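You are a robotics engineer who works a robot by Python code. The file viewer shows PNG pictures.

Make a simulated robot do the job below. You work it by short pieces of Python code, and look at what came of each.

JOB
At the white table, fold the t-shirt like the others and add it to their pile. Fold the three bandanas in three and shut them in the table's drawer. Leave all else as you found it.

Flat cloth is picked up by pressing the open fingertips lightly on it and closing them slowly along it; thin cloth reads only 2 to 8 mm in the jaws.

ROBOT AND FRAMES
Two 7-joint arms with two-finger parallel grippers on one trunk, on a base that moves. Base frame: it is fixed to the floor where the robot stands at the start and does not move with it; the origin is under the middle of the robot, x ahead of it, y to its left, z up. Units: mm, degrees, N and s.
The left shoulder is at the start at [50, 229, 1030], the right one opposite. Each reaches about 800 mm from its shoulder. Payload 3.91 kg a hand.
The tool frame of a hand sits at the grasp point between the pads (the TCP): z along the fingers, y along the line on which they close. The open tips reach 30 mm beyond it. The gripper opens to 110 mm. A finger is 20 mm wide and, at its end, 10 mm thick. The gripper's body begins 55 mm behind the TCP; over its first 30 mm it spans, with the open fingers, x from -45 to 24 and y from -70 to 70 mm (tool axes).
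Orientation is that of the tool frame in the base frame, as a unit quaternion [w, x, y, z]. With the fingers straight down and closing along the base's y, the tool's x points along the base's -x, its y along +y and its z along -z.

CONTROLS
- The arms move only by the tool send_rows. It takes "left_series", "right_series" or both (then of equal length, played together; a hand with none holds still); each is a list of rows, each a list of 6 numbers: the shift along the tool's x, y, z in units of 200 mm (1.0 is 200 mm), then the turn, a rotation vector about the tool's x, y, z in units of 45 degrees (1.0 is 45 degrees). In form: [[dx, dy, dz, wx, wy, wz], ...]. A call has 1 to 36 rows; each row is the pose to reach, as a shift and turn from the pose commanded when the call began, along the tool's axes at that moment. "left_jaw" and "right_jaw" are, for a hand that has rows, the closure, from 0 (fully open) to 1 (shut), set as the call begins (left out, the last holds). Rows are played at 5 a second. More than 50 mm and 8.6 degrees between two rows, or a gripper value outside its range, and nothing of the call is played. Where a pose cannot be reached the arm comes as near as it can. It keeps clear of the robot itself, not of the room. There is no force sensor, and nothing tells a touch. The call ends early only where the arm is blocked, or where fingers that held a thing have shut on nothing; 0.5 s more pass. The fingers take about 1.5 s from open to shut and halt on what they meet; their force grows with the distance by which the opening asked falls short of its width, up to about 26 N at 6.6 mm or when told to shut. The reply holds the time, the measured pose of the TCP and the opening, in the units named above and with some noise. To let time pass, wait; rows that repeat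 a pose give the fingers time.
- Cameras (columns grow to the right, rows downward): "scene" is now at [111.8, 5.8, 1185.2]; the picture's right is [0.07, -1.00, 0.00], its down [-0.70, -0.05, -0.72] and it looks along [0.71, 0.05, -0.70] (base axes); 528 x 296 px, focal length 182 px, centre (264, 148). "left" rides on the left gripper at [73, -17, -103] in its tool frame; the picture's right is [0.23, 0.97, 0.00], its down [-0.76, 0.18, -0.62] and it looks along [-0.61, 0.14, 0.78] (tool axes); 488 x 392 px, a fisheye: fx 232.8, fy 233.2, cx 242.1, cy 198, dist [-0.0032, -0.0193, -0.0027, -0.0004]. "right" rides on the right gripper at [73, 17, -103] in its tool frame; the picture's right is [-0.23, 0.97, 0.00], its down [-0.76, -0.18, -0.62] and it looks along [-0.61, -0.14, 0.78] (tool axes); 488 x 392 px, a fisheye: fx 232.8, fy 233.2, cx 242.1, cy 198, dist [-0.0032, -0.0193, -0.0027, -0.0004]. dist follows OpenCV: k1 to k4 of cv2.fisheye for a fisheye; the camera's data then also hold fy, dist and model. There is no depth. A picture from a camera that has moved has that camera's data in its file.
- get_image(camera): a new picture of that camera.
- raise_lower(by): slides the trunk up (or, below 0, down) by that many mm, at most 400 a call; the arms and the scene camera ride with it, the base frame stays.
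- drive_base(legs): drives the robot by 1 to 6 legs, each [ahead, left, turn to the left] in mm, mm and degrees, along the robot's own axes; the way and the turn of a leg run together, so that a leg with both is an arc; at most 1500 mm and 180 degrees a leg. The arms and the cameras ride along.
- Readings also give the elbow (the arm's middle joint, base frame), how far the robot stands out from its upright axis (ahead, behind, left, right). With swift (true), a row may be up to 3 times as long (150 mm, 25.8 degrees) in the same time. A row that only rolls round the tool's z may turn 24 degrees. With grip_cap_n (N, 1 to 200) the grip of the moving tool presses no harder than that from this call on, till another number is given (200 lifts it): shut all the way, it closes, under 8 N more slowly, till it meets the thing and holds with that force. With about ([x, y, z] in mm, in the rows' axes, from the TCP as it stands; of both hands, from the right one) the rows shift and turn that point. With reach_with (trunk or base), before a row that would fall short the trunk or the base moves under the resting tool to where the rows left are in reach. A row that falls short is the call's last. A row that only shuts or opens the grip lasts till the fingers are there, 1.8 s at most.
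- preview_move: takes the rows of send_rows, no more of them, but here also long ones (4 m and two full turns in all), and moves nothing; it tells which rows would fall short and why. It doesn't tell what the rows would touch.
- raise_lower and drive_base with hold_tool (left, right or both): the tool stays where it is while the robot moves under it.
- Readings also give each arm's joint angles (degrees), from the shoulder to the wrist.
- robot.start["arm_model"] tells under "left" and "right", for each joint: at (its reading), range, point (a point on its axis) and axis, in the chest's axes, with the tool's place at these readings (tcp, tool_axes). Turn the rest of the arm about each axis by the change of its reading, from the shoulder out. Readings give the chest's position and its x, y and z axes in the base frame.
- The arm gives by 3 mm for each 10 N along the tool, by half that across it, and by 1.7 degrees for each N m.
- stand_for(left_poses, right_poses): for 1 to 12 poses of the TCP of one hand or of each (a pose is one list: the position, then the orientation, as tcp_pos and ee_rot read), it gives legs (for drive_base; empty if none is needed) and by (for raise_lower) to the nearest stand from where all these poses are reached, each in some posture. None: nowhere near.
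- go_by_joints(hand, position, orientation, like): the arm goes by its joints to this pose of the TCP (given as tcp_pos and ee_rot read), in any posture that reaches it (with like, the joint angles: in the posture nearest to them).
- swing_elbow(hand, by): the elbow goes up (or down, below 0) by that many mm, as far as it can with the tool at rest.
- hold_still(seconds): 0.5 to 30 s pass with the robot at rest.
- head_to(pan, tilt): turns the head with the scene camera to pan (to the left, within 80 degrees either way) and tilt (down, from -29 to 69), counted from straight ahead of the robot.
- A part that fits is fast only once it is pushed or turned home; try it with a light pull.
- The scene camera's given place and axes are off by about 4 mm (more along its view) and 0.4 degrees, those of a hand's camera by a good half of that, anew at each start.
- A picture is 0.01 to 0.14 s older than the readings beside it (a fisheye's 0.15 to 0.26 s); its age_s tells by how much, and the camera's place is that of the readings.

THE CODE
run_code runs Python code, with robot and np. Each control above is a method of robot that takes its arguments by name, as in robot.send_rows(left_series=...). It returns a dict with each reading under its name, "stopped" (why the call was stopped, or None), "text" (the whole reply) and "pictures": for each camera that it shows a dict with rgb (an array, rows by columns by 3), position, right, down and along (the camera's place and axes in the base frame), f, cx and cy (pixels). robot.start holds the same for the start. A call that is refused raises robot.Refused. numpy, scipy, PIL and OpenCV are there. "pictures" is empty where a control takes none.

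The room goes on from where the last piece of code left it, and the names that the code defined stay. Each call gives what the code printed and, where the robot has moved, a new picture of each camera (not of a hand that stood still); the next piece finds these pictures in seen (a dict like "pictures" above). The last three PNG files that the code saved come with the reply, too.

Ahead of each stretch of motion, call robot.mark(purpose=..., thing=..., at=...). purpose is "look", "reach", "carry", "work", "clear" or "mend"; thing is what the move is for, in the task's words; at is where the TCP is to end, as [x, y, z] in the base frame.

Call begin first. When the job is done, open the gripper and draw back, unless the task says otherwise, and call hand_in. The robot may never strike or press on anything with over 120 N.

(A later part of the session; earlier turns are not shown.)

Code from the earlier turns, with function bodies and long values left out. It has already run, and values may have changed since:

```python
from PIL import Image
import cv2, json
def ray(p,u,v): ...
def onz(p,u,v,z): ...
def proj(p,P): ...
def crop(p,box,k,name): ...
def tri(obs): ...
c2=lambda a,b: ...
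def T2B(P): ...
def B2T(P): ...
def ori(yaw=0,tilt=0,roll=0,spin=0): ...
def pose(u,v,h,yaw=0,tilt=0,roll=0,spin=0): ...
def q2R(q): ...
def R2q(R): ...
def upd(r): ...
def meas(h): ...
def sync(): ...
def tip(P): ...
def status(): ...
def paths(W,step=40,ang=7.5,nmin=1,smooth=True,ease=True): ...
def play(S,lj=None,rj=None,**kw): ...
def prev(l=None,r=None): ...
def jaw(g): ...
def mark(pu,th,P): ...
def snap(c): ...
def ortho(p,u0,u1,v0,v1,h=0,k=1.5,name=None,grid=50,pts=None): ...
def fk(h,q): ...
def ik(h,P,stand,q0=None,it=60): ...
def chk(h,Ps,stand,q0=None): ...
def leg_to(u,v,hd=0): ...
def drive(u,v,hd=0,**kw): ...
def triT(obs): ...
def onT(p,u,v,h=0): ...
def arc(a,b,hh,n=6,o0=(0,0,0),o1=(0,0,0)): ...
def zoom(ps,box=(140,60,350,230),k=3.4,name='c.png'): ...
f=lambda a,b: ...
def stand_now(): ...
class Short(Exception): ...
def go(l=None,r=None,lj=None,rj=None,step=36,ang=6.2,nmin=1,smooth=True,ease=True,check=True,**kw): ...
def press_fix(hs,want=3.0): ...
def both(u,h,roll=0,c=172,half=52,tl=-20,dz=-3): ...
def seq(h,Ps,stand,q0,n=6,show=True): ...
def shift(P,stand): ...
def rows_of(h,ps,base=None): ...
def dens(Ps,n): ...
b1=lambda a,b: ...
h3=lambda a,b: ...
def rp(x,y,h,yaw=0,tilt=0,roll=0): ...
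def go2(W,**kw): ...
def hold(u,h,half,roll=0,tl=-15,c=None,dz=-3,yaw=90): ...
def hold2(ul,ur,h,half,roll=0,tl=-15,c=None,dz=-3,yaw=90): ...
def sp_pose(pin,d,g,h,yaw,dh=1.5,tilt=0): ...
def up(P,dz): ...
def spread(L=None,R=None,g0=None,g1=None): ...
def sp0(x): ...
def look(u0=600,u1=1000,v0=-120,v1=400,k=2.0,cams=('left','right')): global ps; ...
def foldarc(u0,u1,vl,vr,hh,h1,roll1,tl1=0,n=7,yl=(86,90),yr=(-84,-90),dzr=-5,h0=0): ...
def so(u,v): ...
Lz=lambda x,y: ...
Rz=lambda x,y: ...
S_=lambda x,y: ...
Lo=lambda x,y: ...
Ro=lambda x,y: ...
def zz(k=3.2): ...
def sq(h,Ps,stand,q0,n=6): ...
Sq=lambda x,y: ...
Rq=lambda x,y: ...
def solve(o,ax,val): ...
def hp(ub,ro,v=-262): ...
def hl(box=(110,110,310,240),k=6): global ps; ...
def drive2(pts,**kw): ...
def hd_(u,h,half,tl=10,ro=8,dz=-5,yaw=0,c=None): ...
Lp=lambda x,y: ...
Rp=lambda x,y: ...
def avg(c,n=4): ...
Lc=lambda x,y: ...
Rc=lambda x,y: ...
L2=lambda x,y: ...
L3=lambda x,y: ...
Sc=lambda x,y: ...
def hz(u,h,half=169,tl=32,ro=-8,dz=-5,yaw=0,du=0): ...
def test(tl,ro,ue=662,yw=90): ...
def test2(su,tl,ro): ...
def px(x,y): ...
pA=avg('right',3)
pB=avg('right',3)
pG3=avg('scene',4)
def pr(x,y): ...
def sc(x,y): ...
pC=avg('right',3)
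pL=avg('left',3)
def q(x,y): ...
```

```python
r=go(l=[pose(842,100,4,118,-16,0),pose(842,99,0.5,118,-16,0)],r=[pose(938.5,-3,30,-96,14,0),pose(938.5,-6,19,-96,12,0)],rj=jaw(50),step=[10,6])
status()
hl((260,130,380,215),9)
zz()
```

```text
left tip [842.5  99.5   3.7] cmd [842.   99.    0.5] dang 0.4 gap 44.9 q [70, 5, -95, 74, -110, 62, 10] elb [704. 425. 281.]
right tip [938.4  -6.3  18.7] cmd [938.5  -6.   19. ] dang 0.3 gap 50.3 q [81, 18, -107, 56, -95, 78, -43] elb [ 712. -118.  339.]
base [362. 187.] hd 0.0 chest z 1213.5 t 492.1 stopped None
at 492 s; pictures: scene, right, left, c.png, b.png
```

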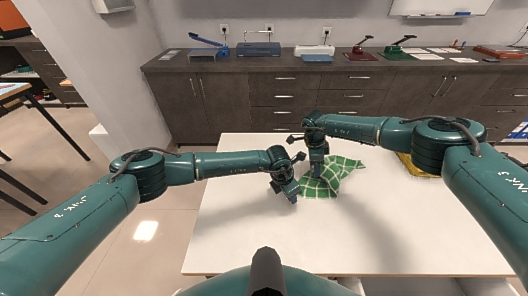

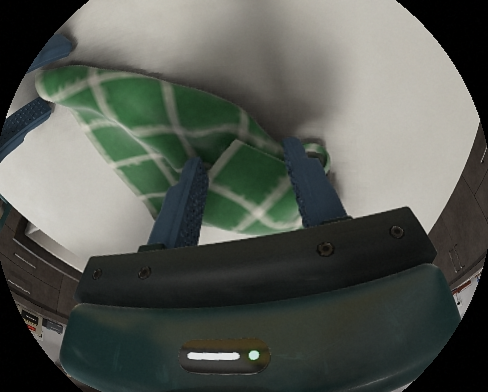

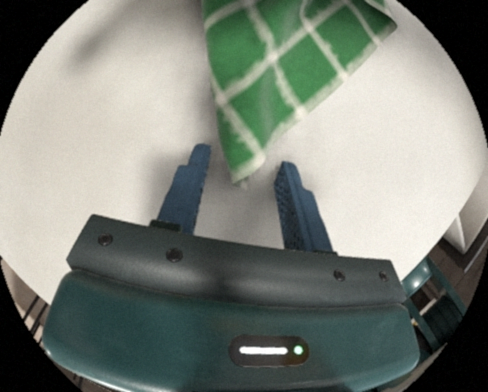

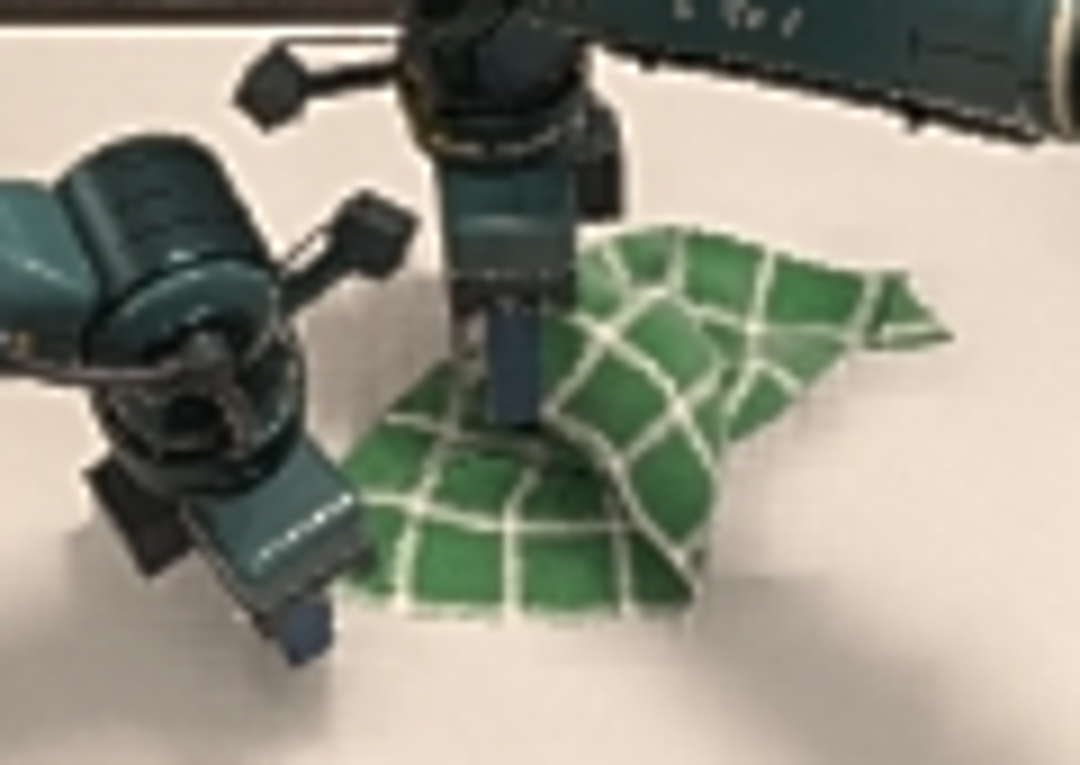

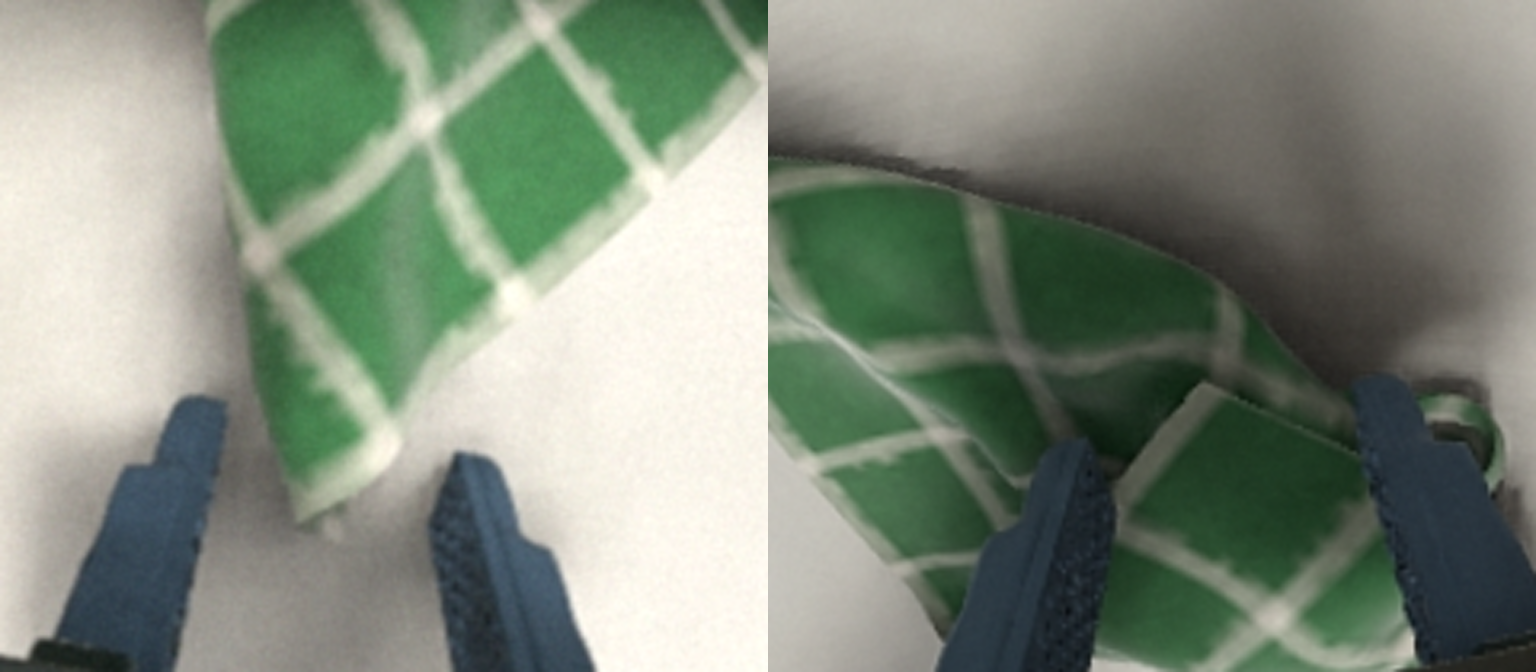

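```python
r=play({'left':[pose(842,99,1.2,118,-16,0)]*5,'right':[pose(938,-6,18,-96,12,0)]*5},lj=1,rj=1,grip_cap_n=22)
status()
hl((260,130,380,215),9)
zz()
```

```text
left tip [842.1  99.    3.3] cmd [842.   99.    1.2] dang 0.3 gap 2.0 q [70, 5, -95, 74, -110, 62, 11] elb [704. 425. 281.]
right tip [937.7  -6.4  18.2] cmd [938.  -6.  18.] dang 0.1 gap 3.5 q [81, 18, -107, 56, -95, 78, -43] elb [ 711. -121.  339.]
base [362. 187.] hd 0.0 chest z 1213.3 t 493.6 stopped None
at 494 s; pictures: scene, right, left, c.png, b.png
```

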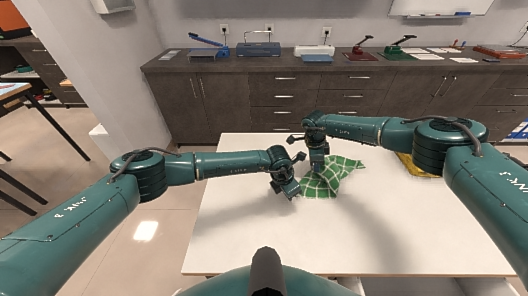

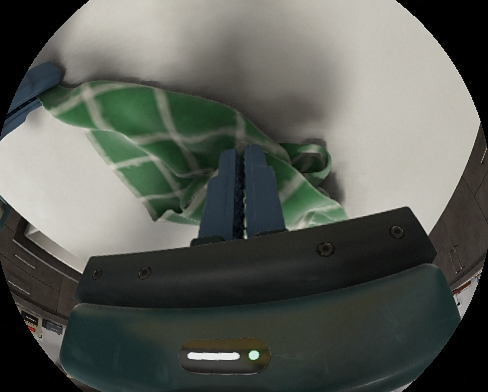

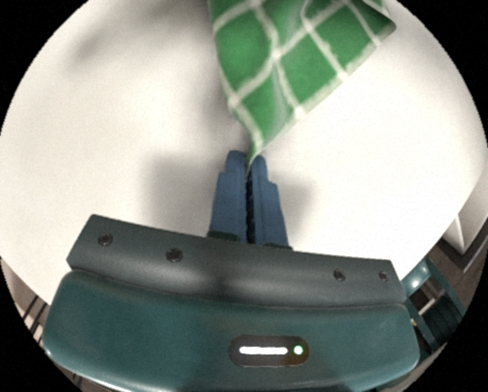

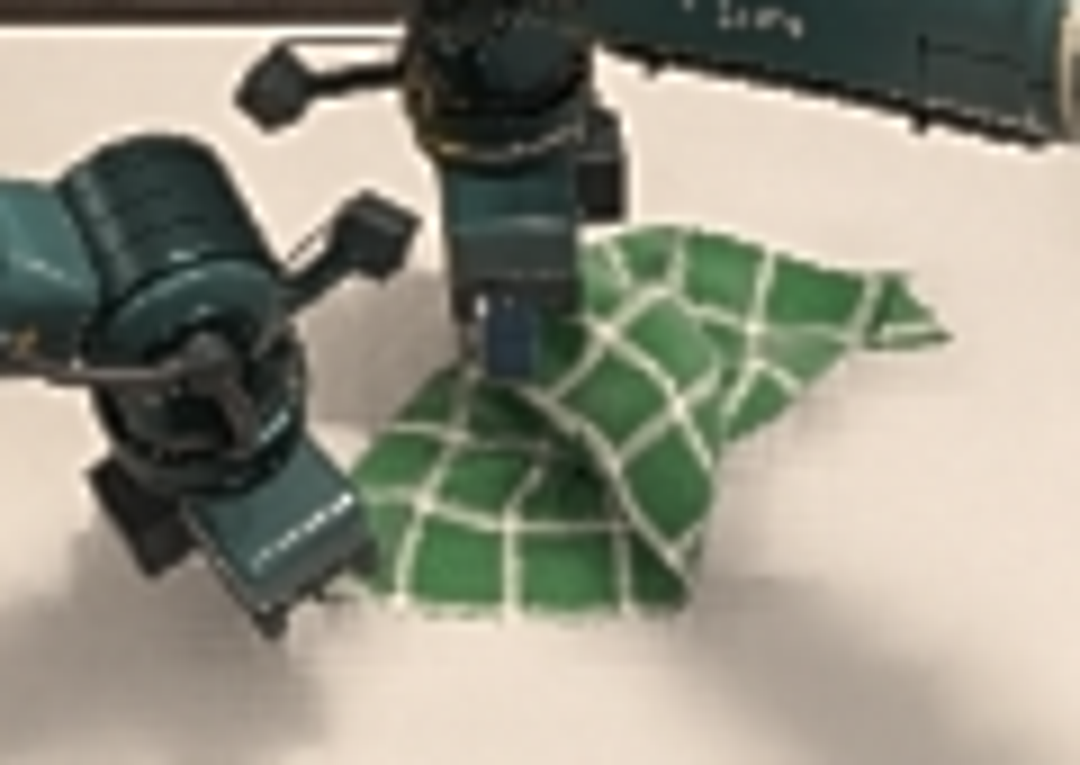

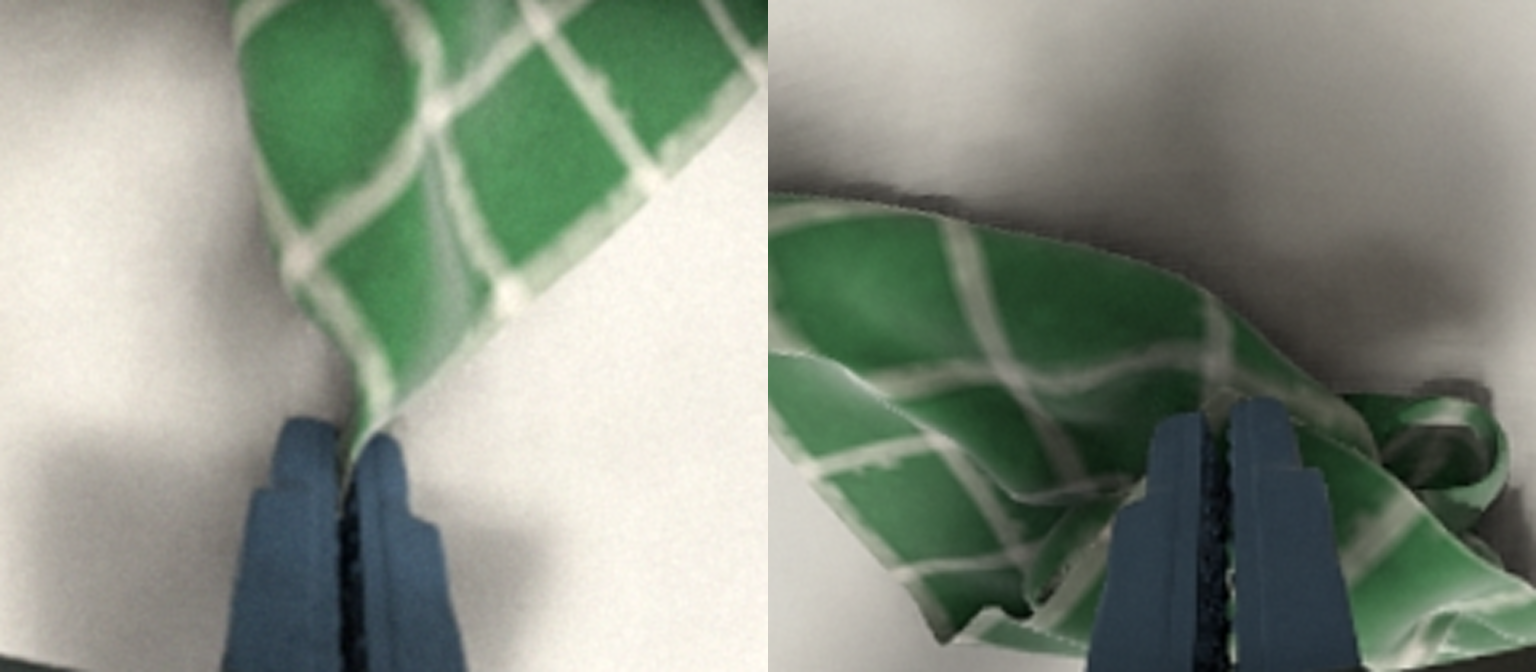

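```python
mark('work','green bandana',pose(820,150,60,105,-10))
r=go(l=[pose(840,103,14,117,-16,0),pose(822,140,60,105,-10,0)],r=[pose(936,-9,34,-95,12,0),pose(912,-30,88,-86,12,0)],step=[8,18],lj=1,rj=1,grip_cap_n=200)
status()
hl((240,110,400,215),7)
```

```text
left tip [822.1 140.   61. ] cmd [822. 140.  60.] dang 0.2 gap 1.8 q [78, 11, -95, 85, -101, 72, 0] elb [714. 457. 324.]
right tip [912.7 -30.4  88.2] cmd [912. -30.  88.] dang 0.4 gap 0.0 q [91, 30, -108, 76, -94, 81, -46] elb [ 694. -178.  388.]
base [362. 187.] hd 0.0 chest z 1213.2 t 495.4 stopped None
at 495 s; pictures: scene, right, left, b.png, c.png
```

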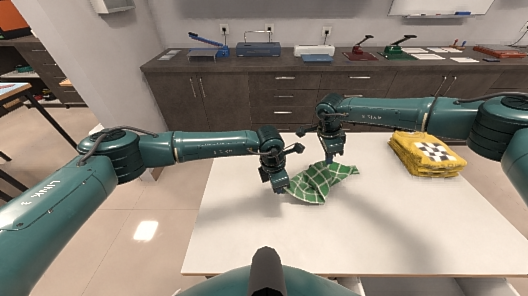

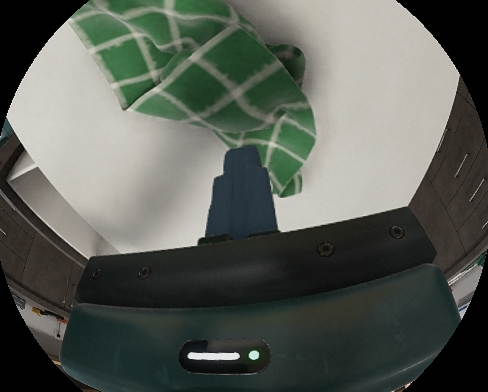

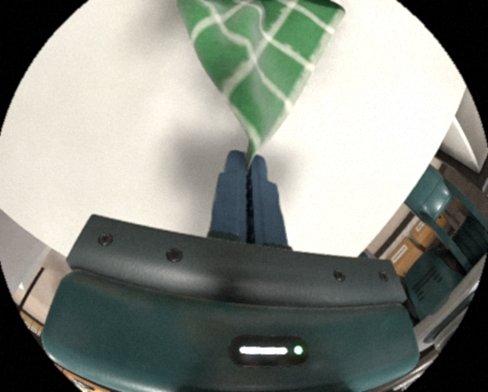

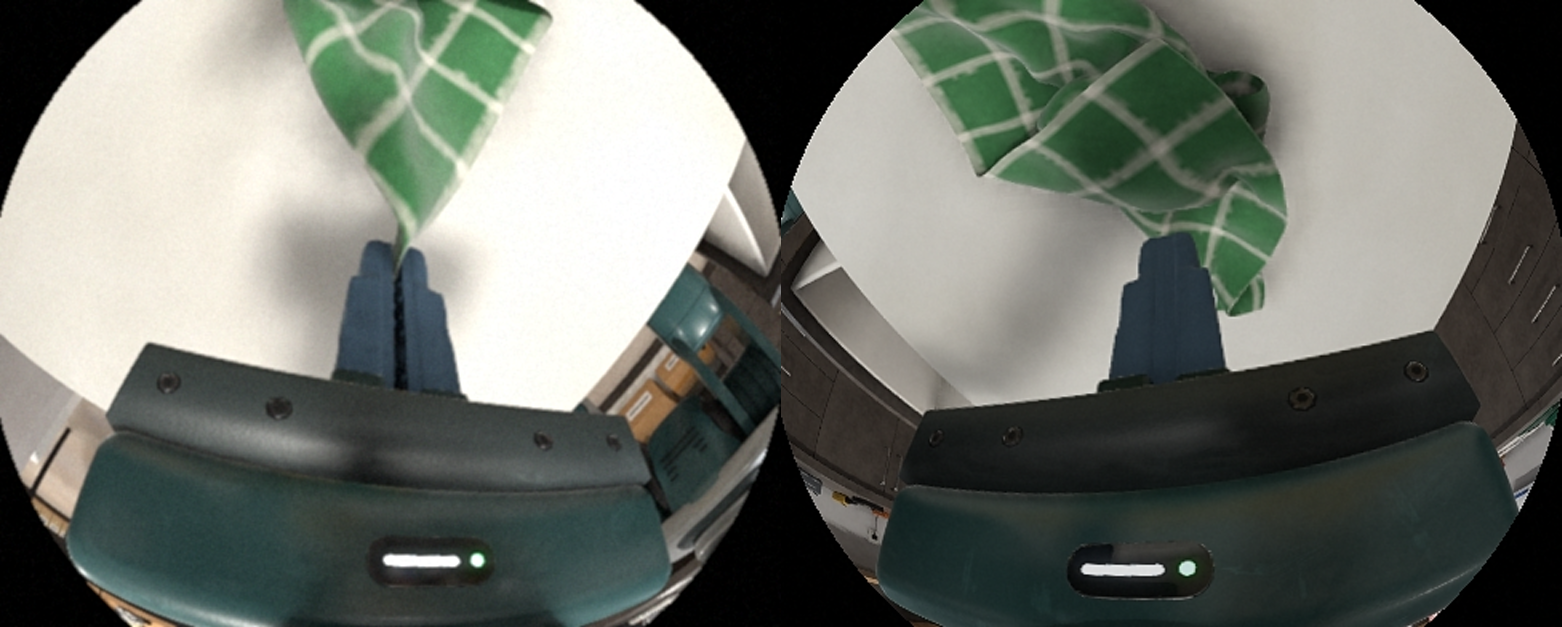

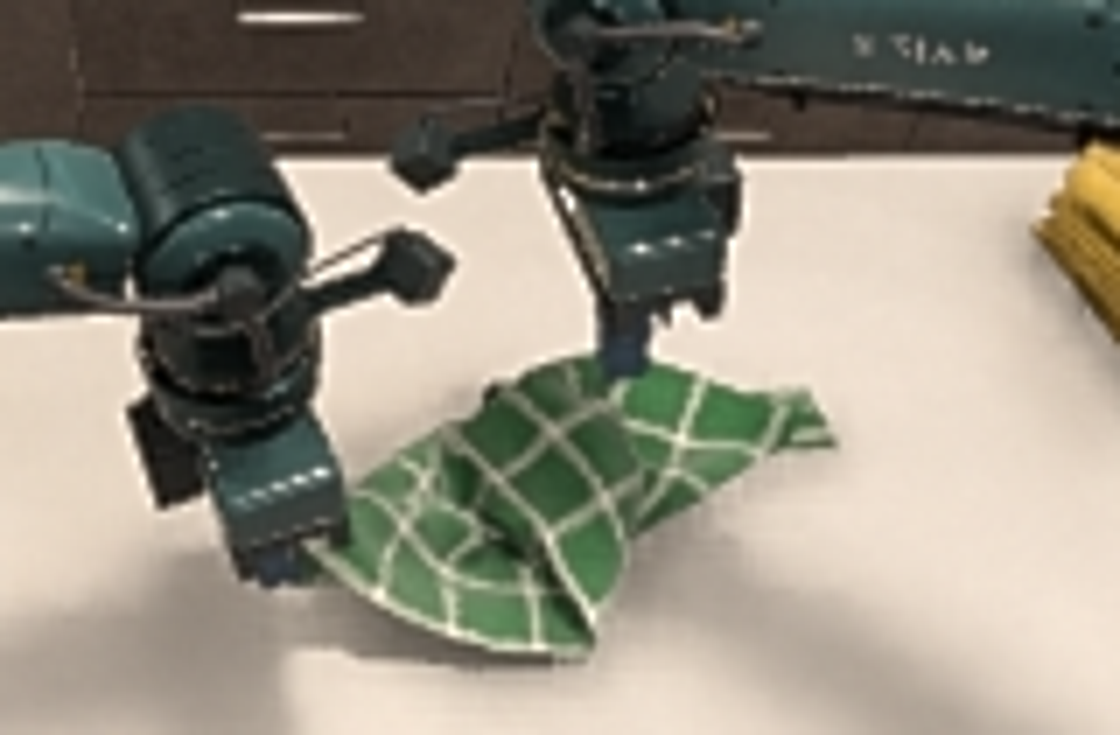

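```python
pD=avg('right',3);pG4=avg('scene',5);pL=avg('left',3)
Image.fromarray(cv2.resize(pD['rgb'][0:130,130:330],None,fx=7,fy=7,interpolation=cv2.INTER_CUBIC)).save('a.png')
crop(pG4,(280,155,350,210),16,'b.png')
ortho(pD,820,1020,-110,110,20,4.5,'c.png',grid=20)
```

```text
at 495 s; pictures: a.png, b.png, c.png
```

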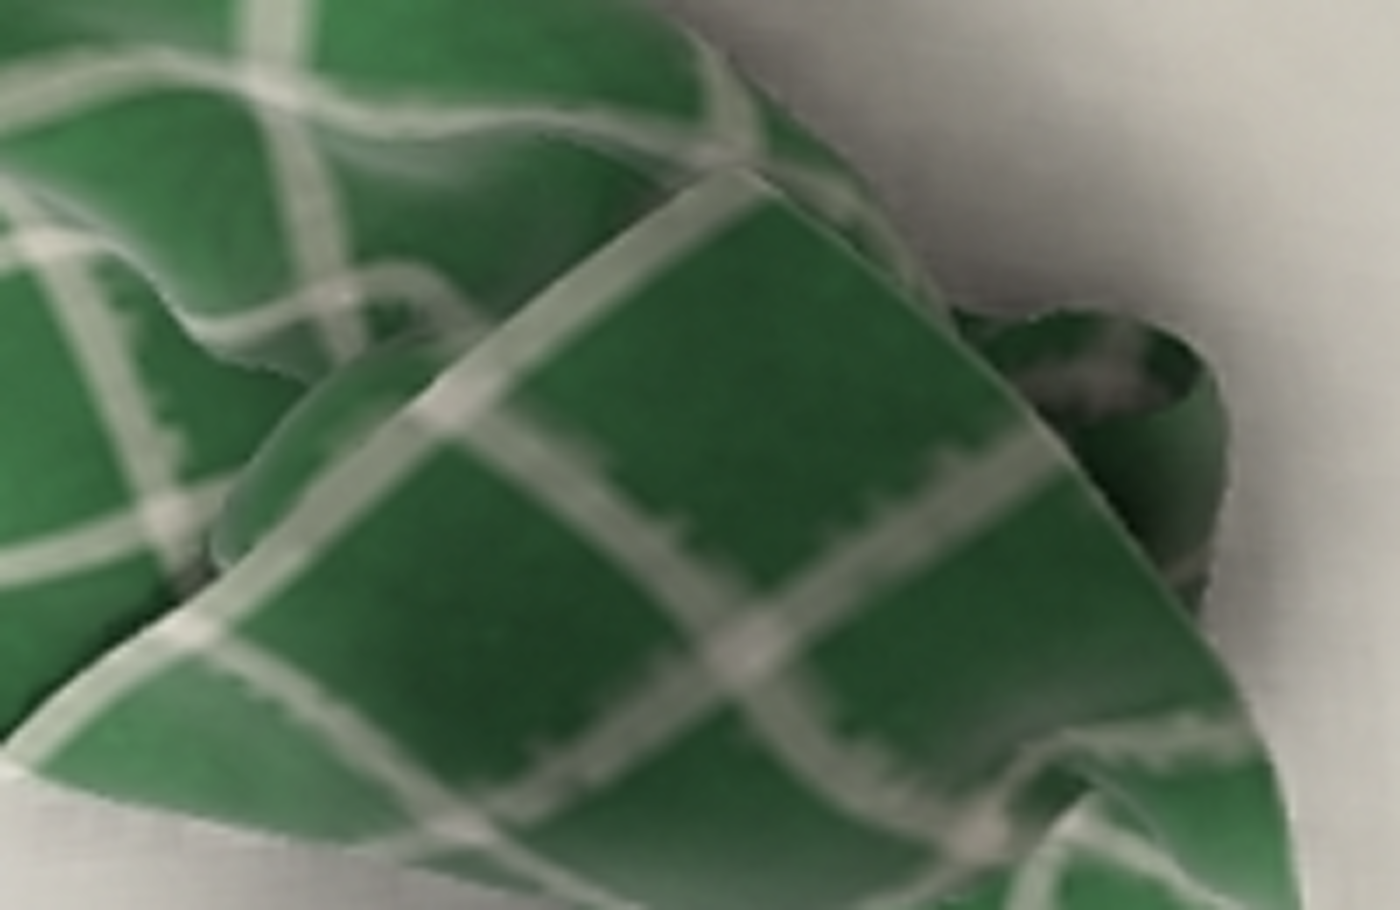

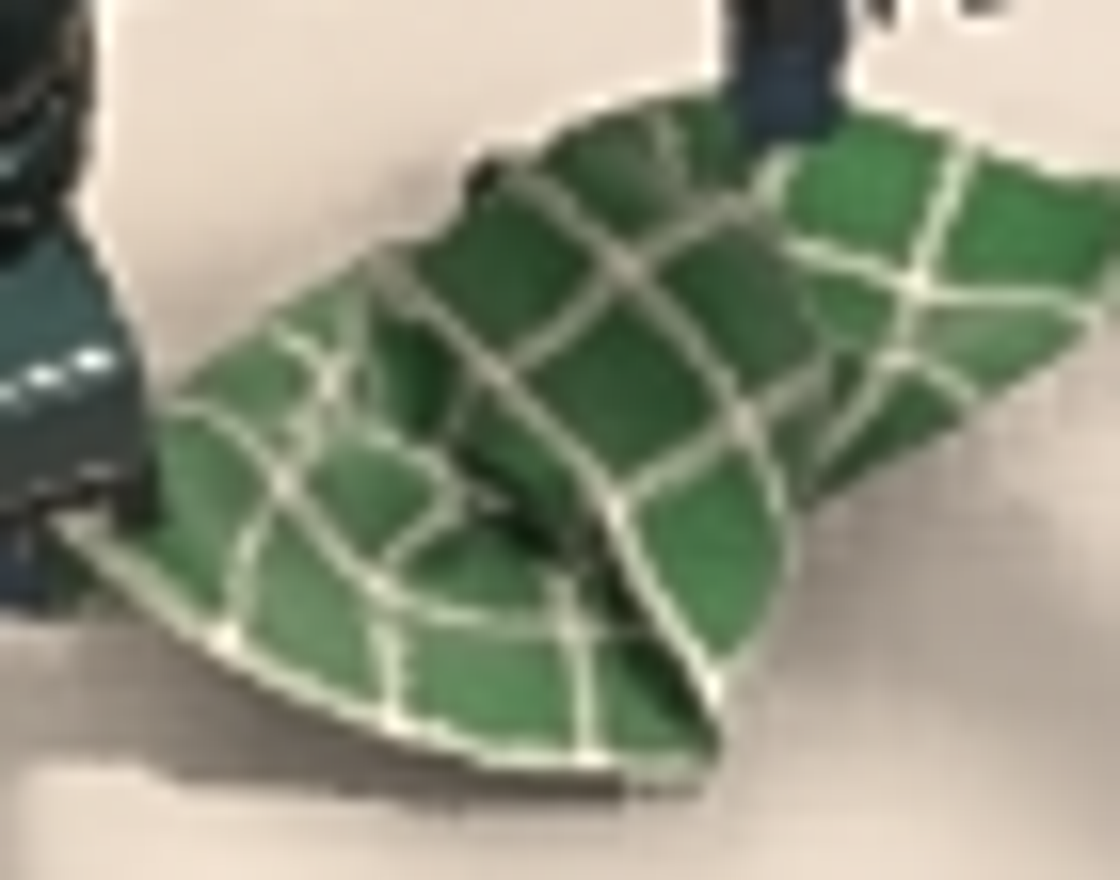

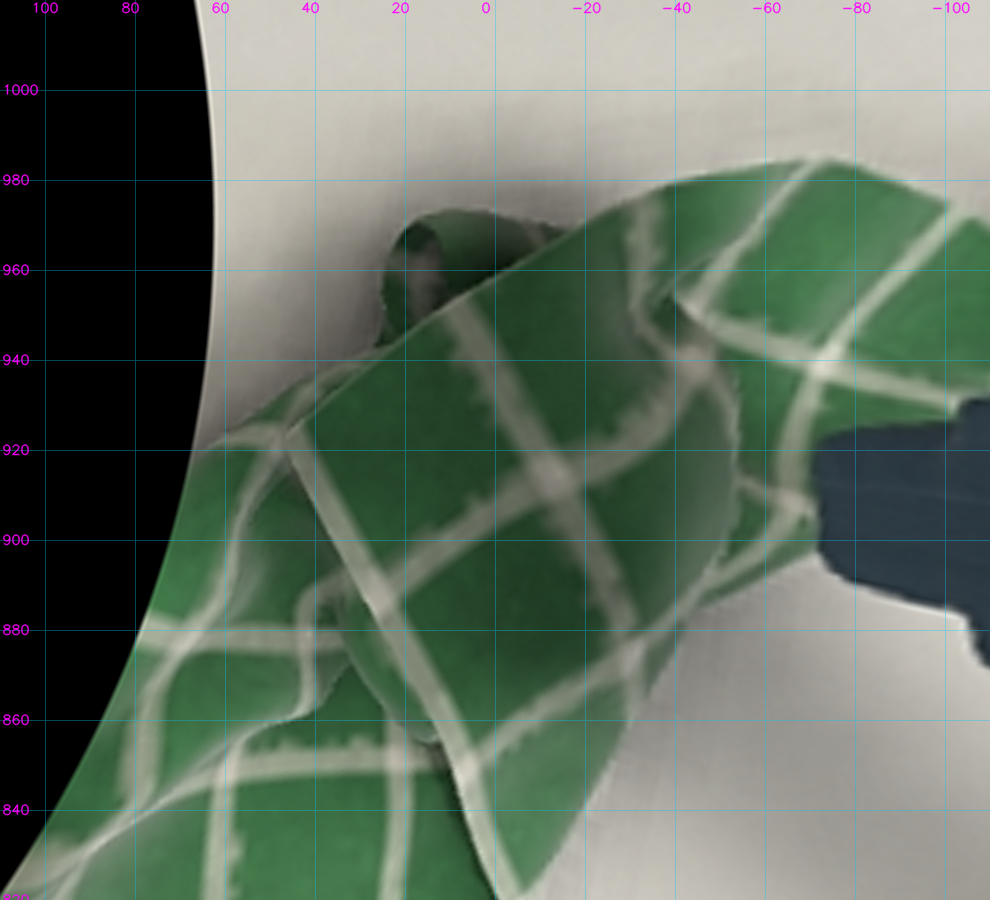

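```python
mark('mend','green bandana',pose(917,19,0,-102,4))
r=go(r=[pose(916,16,48,-100,8,0)],rj=jaw(26),nmin=4)
pE=avg('right',2)
status()
Image.fromarray(cv2.resize(pE['rgb'][40:220,150:330],None,fx=5,fy=5,interpolation=cv2.INTER_CUBIC)).save('a.png')
ortho(pE,860,980,-40,80,20,7,'c.png',grid=10)
```

```text
left tip [822.  139.8  60.8] cmd [822. 140.  60.] dang 0.2 gap 1.8 q [78, 11, -95, 84, -101, 72, 0] elb [714. 457. 323.]
right tip [916.1  16.3  47.6] cmd [916.  16.  48.] dang 0.1 gap 26.0 q [85, 22, -106, 68, -92, 78, -33] elb [ 707. -142.  359.]
base [362. 187.] hd 0.0 chest z 1213.3 t 496.8 stopped None
at 497 s; pictures: scene, right, a.png, c.png
```

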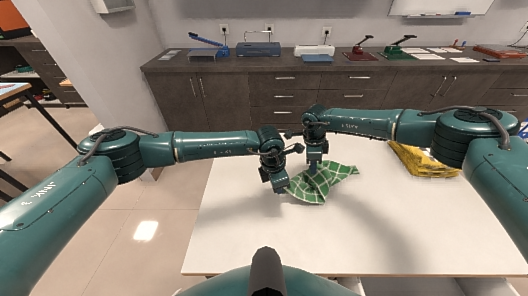

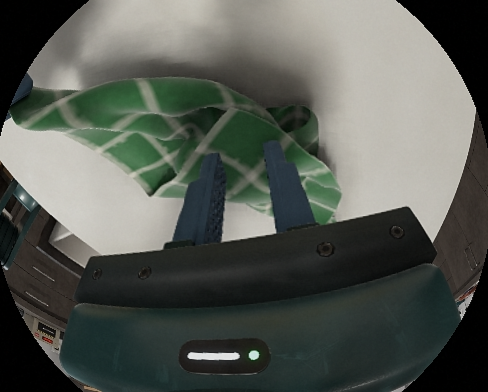

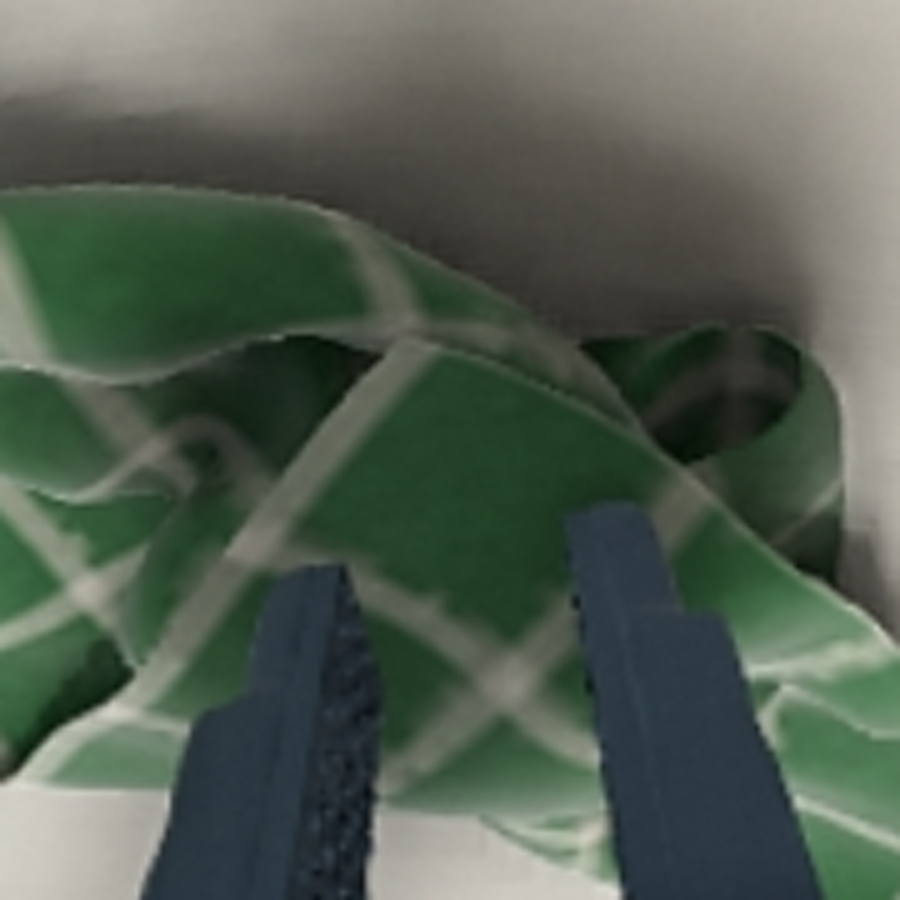

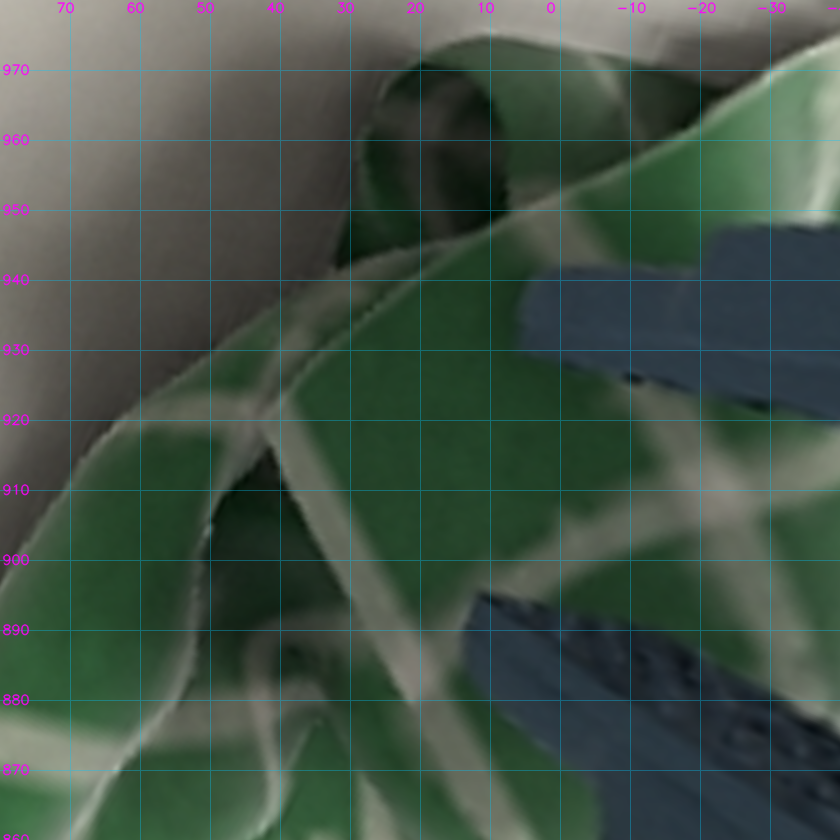

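```python
c1,e=triT([(pD,130+735/7-.43,165/7-.43),(pE,150+402/5-.4,40+336/5-.4)]);print(c1,e)
s1,e=triT([(pD,130+450/7-.43,410/7-.43),(pE,150+255/5-.4,40+548/5-.4)]);print(s1,e)
x11,e=triT([(pD,130+738/7-.43,655/7-.43),(pE,150+512/5-.4,40+682/5-.4)]);print(x11,e)
d=(x11-c1)[:2];d/=np.linalg.norm(d);C=c1[:2]+27*d;print(C,d)
assert abs(C[0]-917)<8 and abs(C[1]-20)<10
r=go(l=[pose(824,137,52,105,-10,0),pose(826,134,42,105,-10,0)],r=[pose(C[0],C[1],22,-101,5,0),pose(C[0],C[1],-2,-101,2,0)],step=[12,7])
status()
hl((260,130,380,215),9)
zz()
```

```text
[922.7  48.8  34.4] [0.0, 0.0]
[889.9  27.9  33.4] [0.3, 0.3]
[914.8  -4.6  40.3] [0.9, 0.9]
[918.7  22.1] [-0.1 -1. ]
left tip [825.8 134.3  42.9] cmd [826. 134.  42.] dang 0.2 gap 1.8 q [76, 10, -96, 81, -102, 70, -2] elb [713. 448. 314.]
right tip [919.2  21.6  -1.5] cmd [918.7  22.1  -2. ] dang 0.4 gap 26.0 q [79, 23, -105, 64, -92, 70, -36] elb [ 702. -143.  329.]
base [362. 187.] hd 0.0 chest z 1213.3 t 498.5 stopped None
at 499 s; pictures: scene, right, left, c.png, b.png
```

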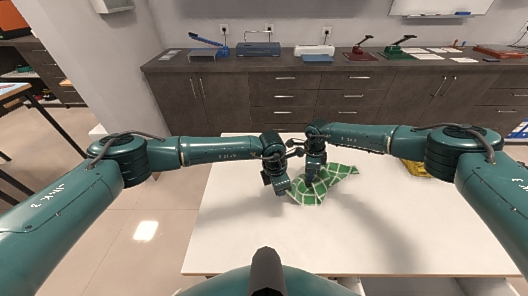

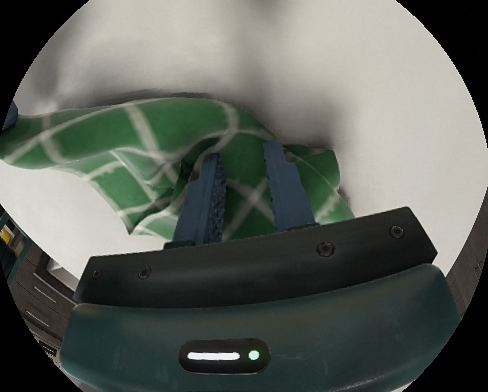

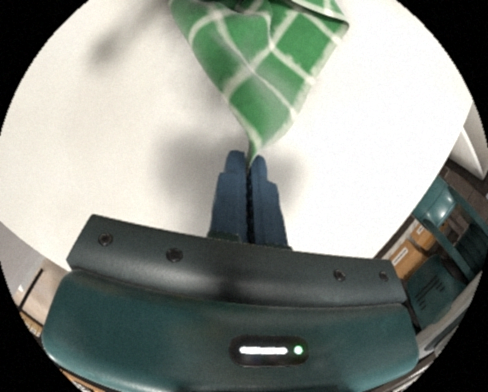

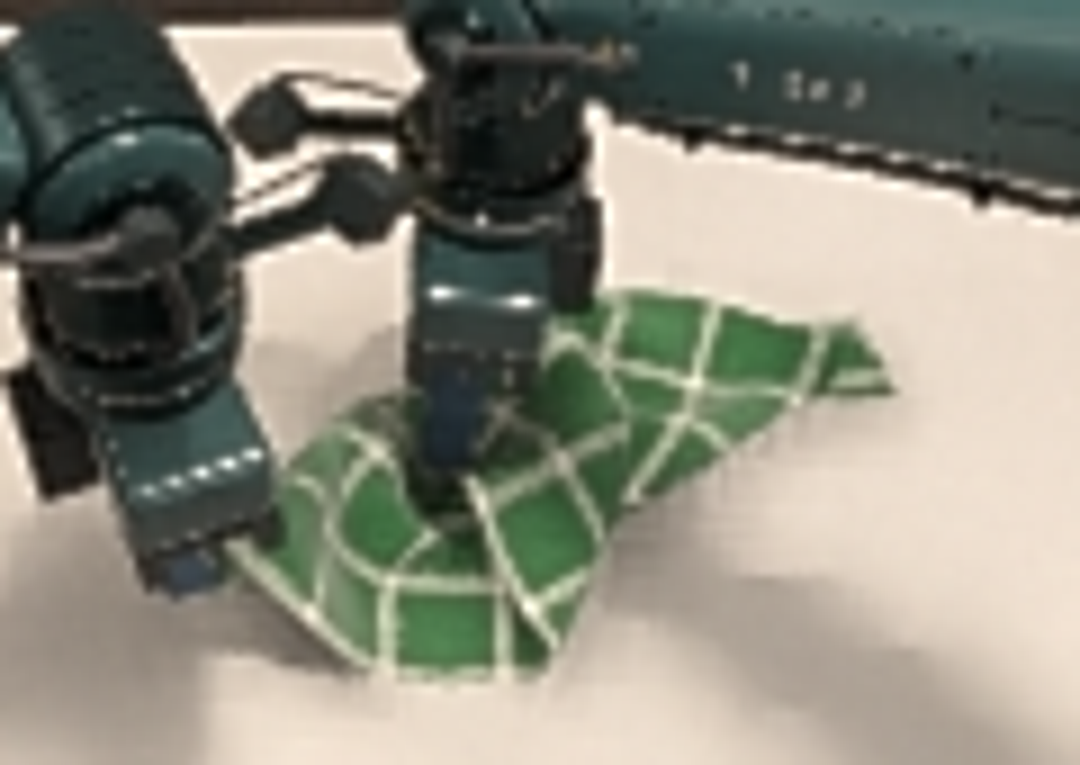

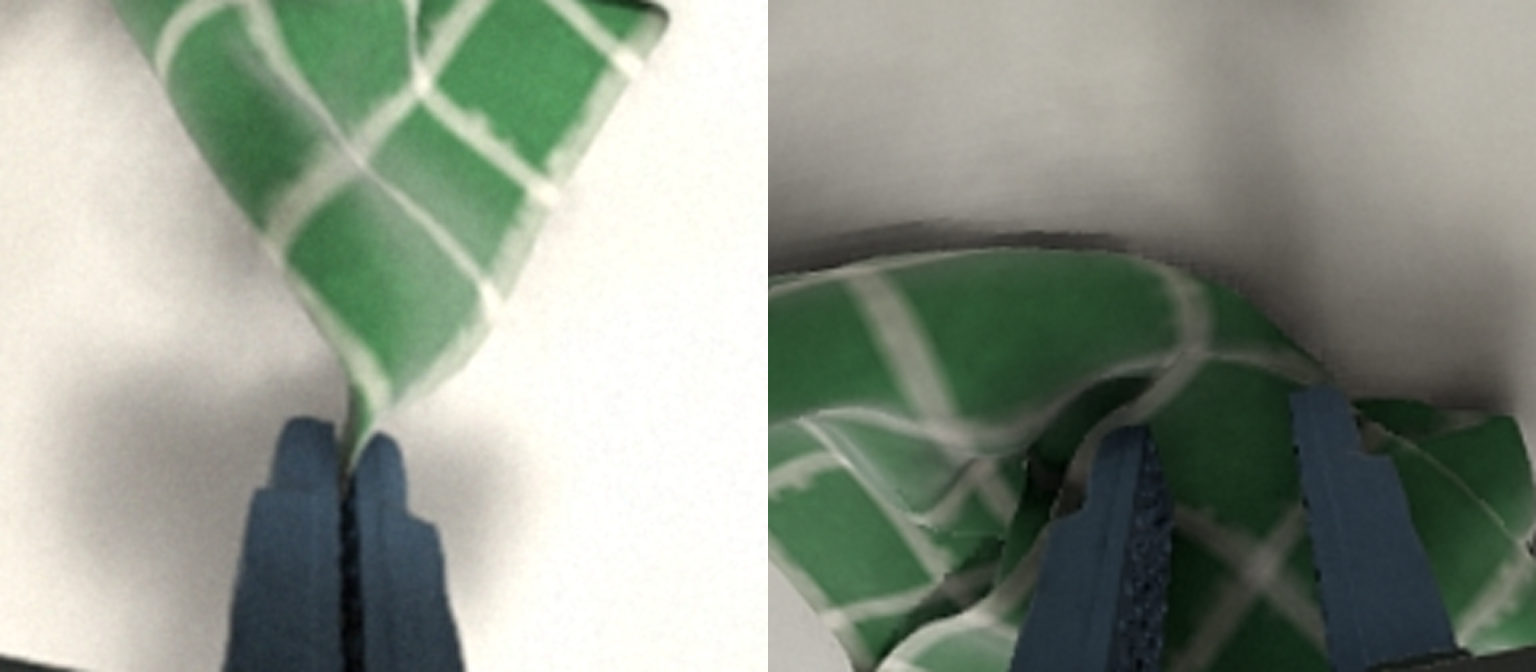

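```python
r=play({'right':[pose(C[0],C[1],-4.3,-101,2,0)]})
r=play({'right':[pose(C[0],C[1],-4.3,-101,2,0)]*4},rj=1,grip_cap_n=22)
status()
hl((260,130,380,215),9)
zz()
```

```text
left tip [825.6 134.2  43.3] cmd [826. 134.  42.] dang 0.1 gap 1.8 q [76, 10, -96, 81, -102, 70, -2] elb [714. 448. 314.]
right tip [919.4  22.2  -2.9] cmd [918.7  22.1  -4.3] dang 0.4 gap 0.0 q [79, 23, -105, 64, -92, 70, -36] elb [ 702. -144.  328.]
base [362. 187.] hd 0.0 chest z 1213.3 t 500.8 stopped None
at 501 s; pictures: scene, right, c.png, b.png
```

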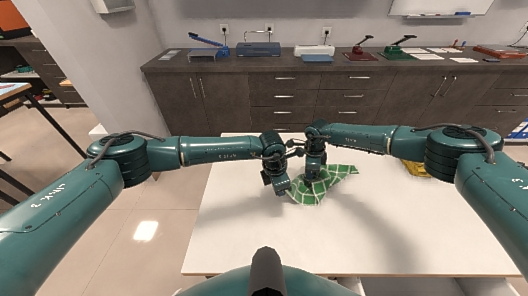

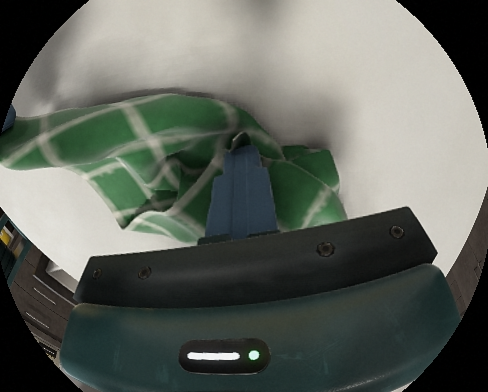

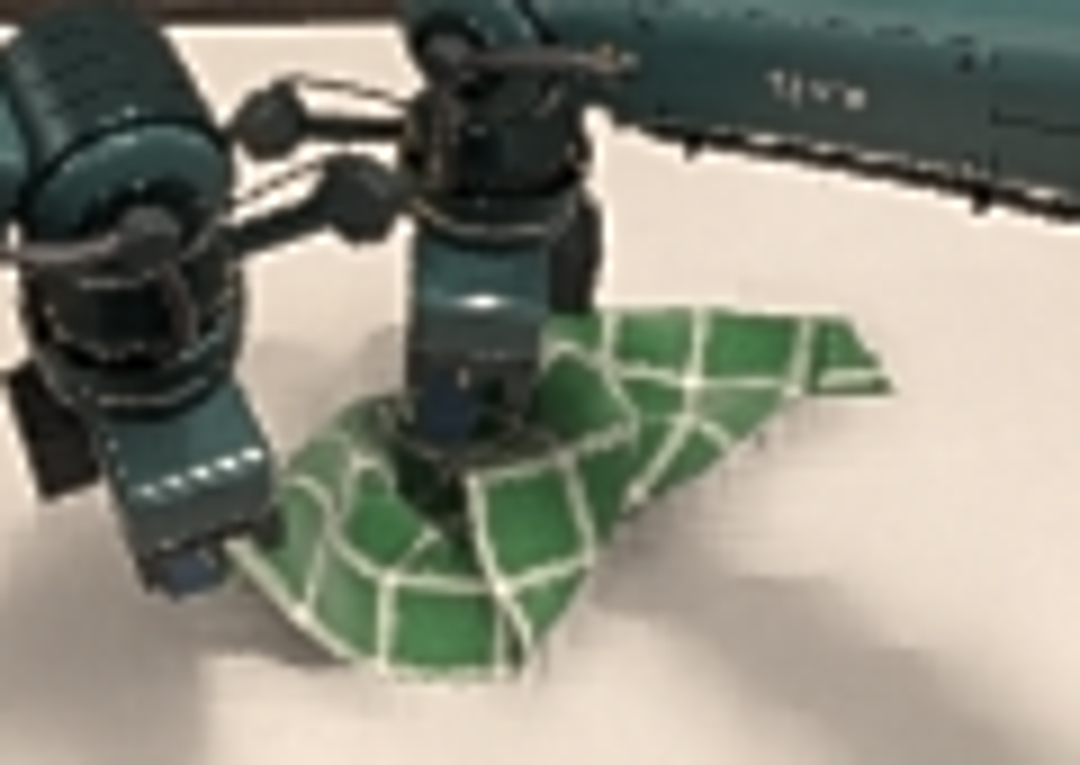

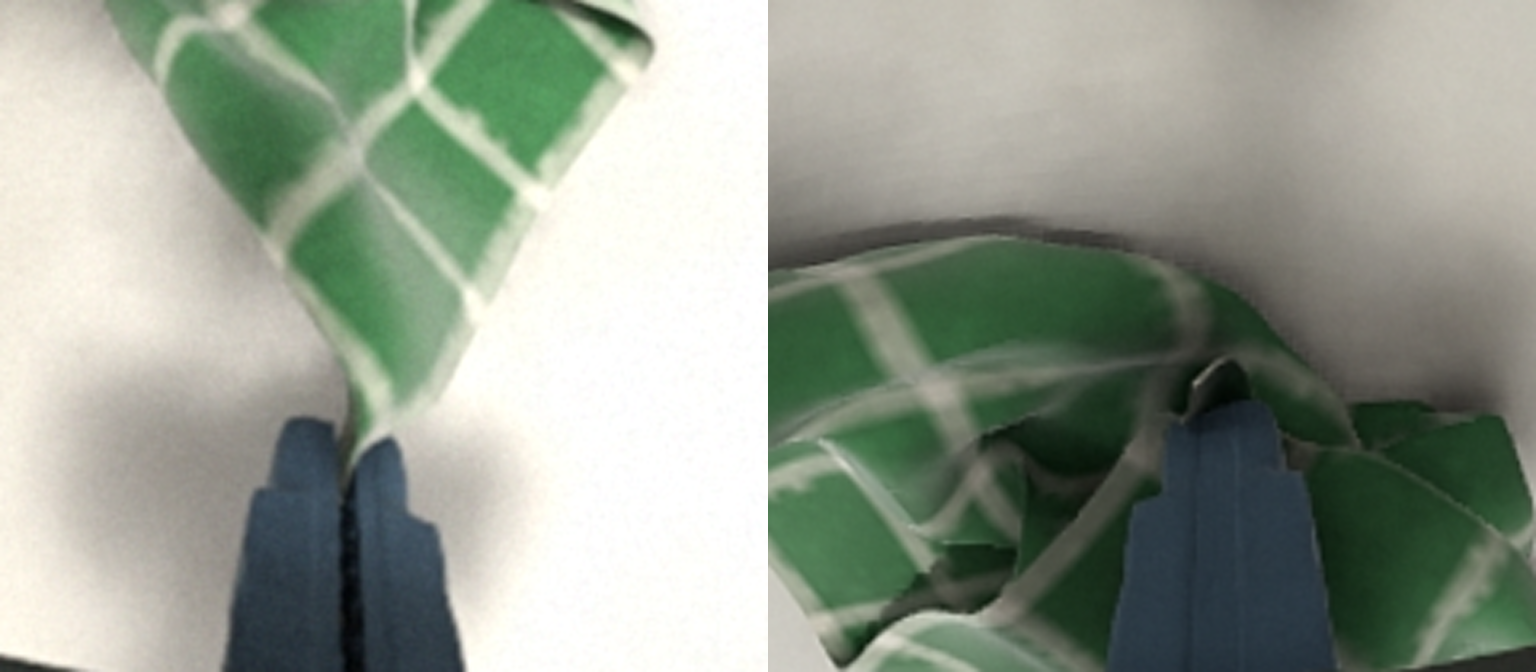

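```python
mark('mend','green bandana',pose(790,200,250,70,-5))
r=go(l=[pose(824,138,45,105,-10,0),pose(812,165,120,92,-10,0),pose(795,195,250,72,-8,0)],r=[pose(918,14,40,-100,4,0),pose(870,-70,95,-92,0,0),pose(800,-130,90,-85,-20,0)],step=[14,26,28],grip_cap_n=200)
status()
hl((230,110,390,230),7)
```

```text
left tip [794.9 195.5 250.5] cmd [795. 195. 250.] dang 0.3 gap 1.8 q [95, 20, -82, 95, -80, 92, -32] elb [710. 506. 419.]
right tip [ 800.2 -130.2   90.4] cmd [ 800. -130.   90.] dang 0.3 gap 0.0 q [83, 70, -97, 97, -75, 69, -72] elb [ 540. -326.  371.]
base [362. 187.] hd 0.0 chest z 1213.2 t 504.0 stopped None
at 505 s; pictures: scene, right, left, b.png, c.png
```

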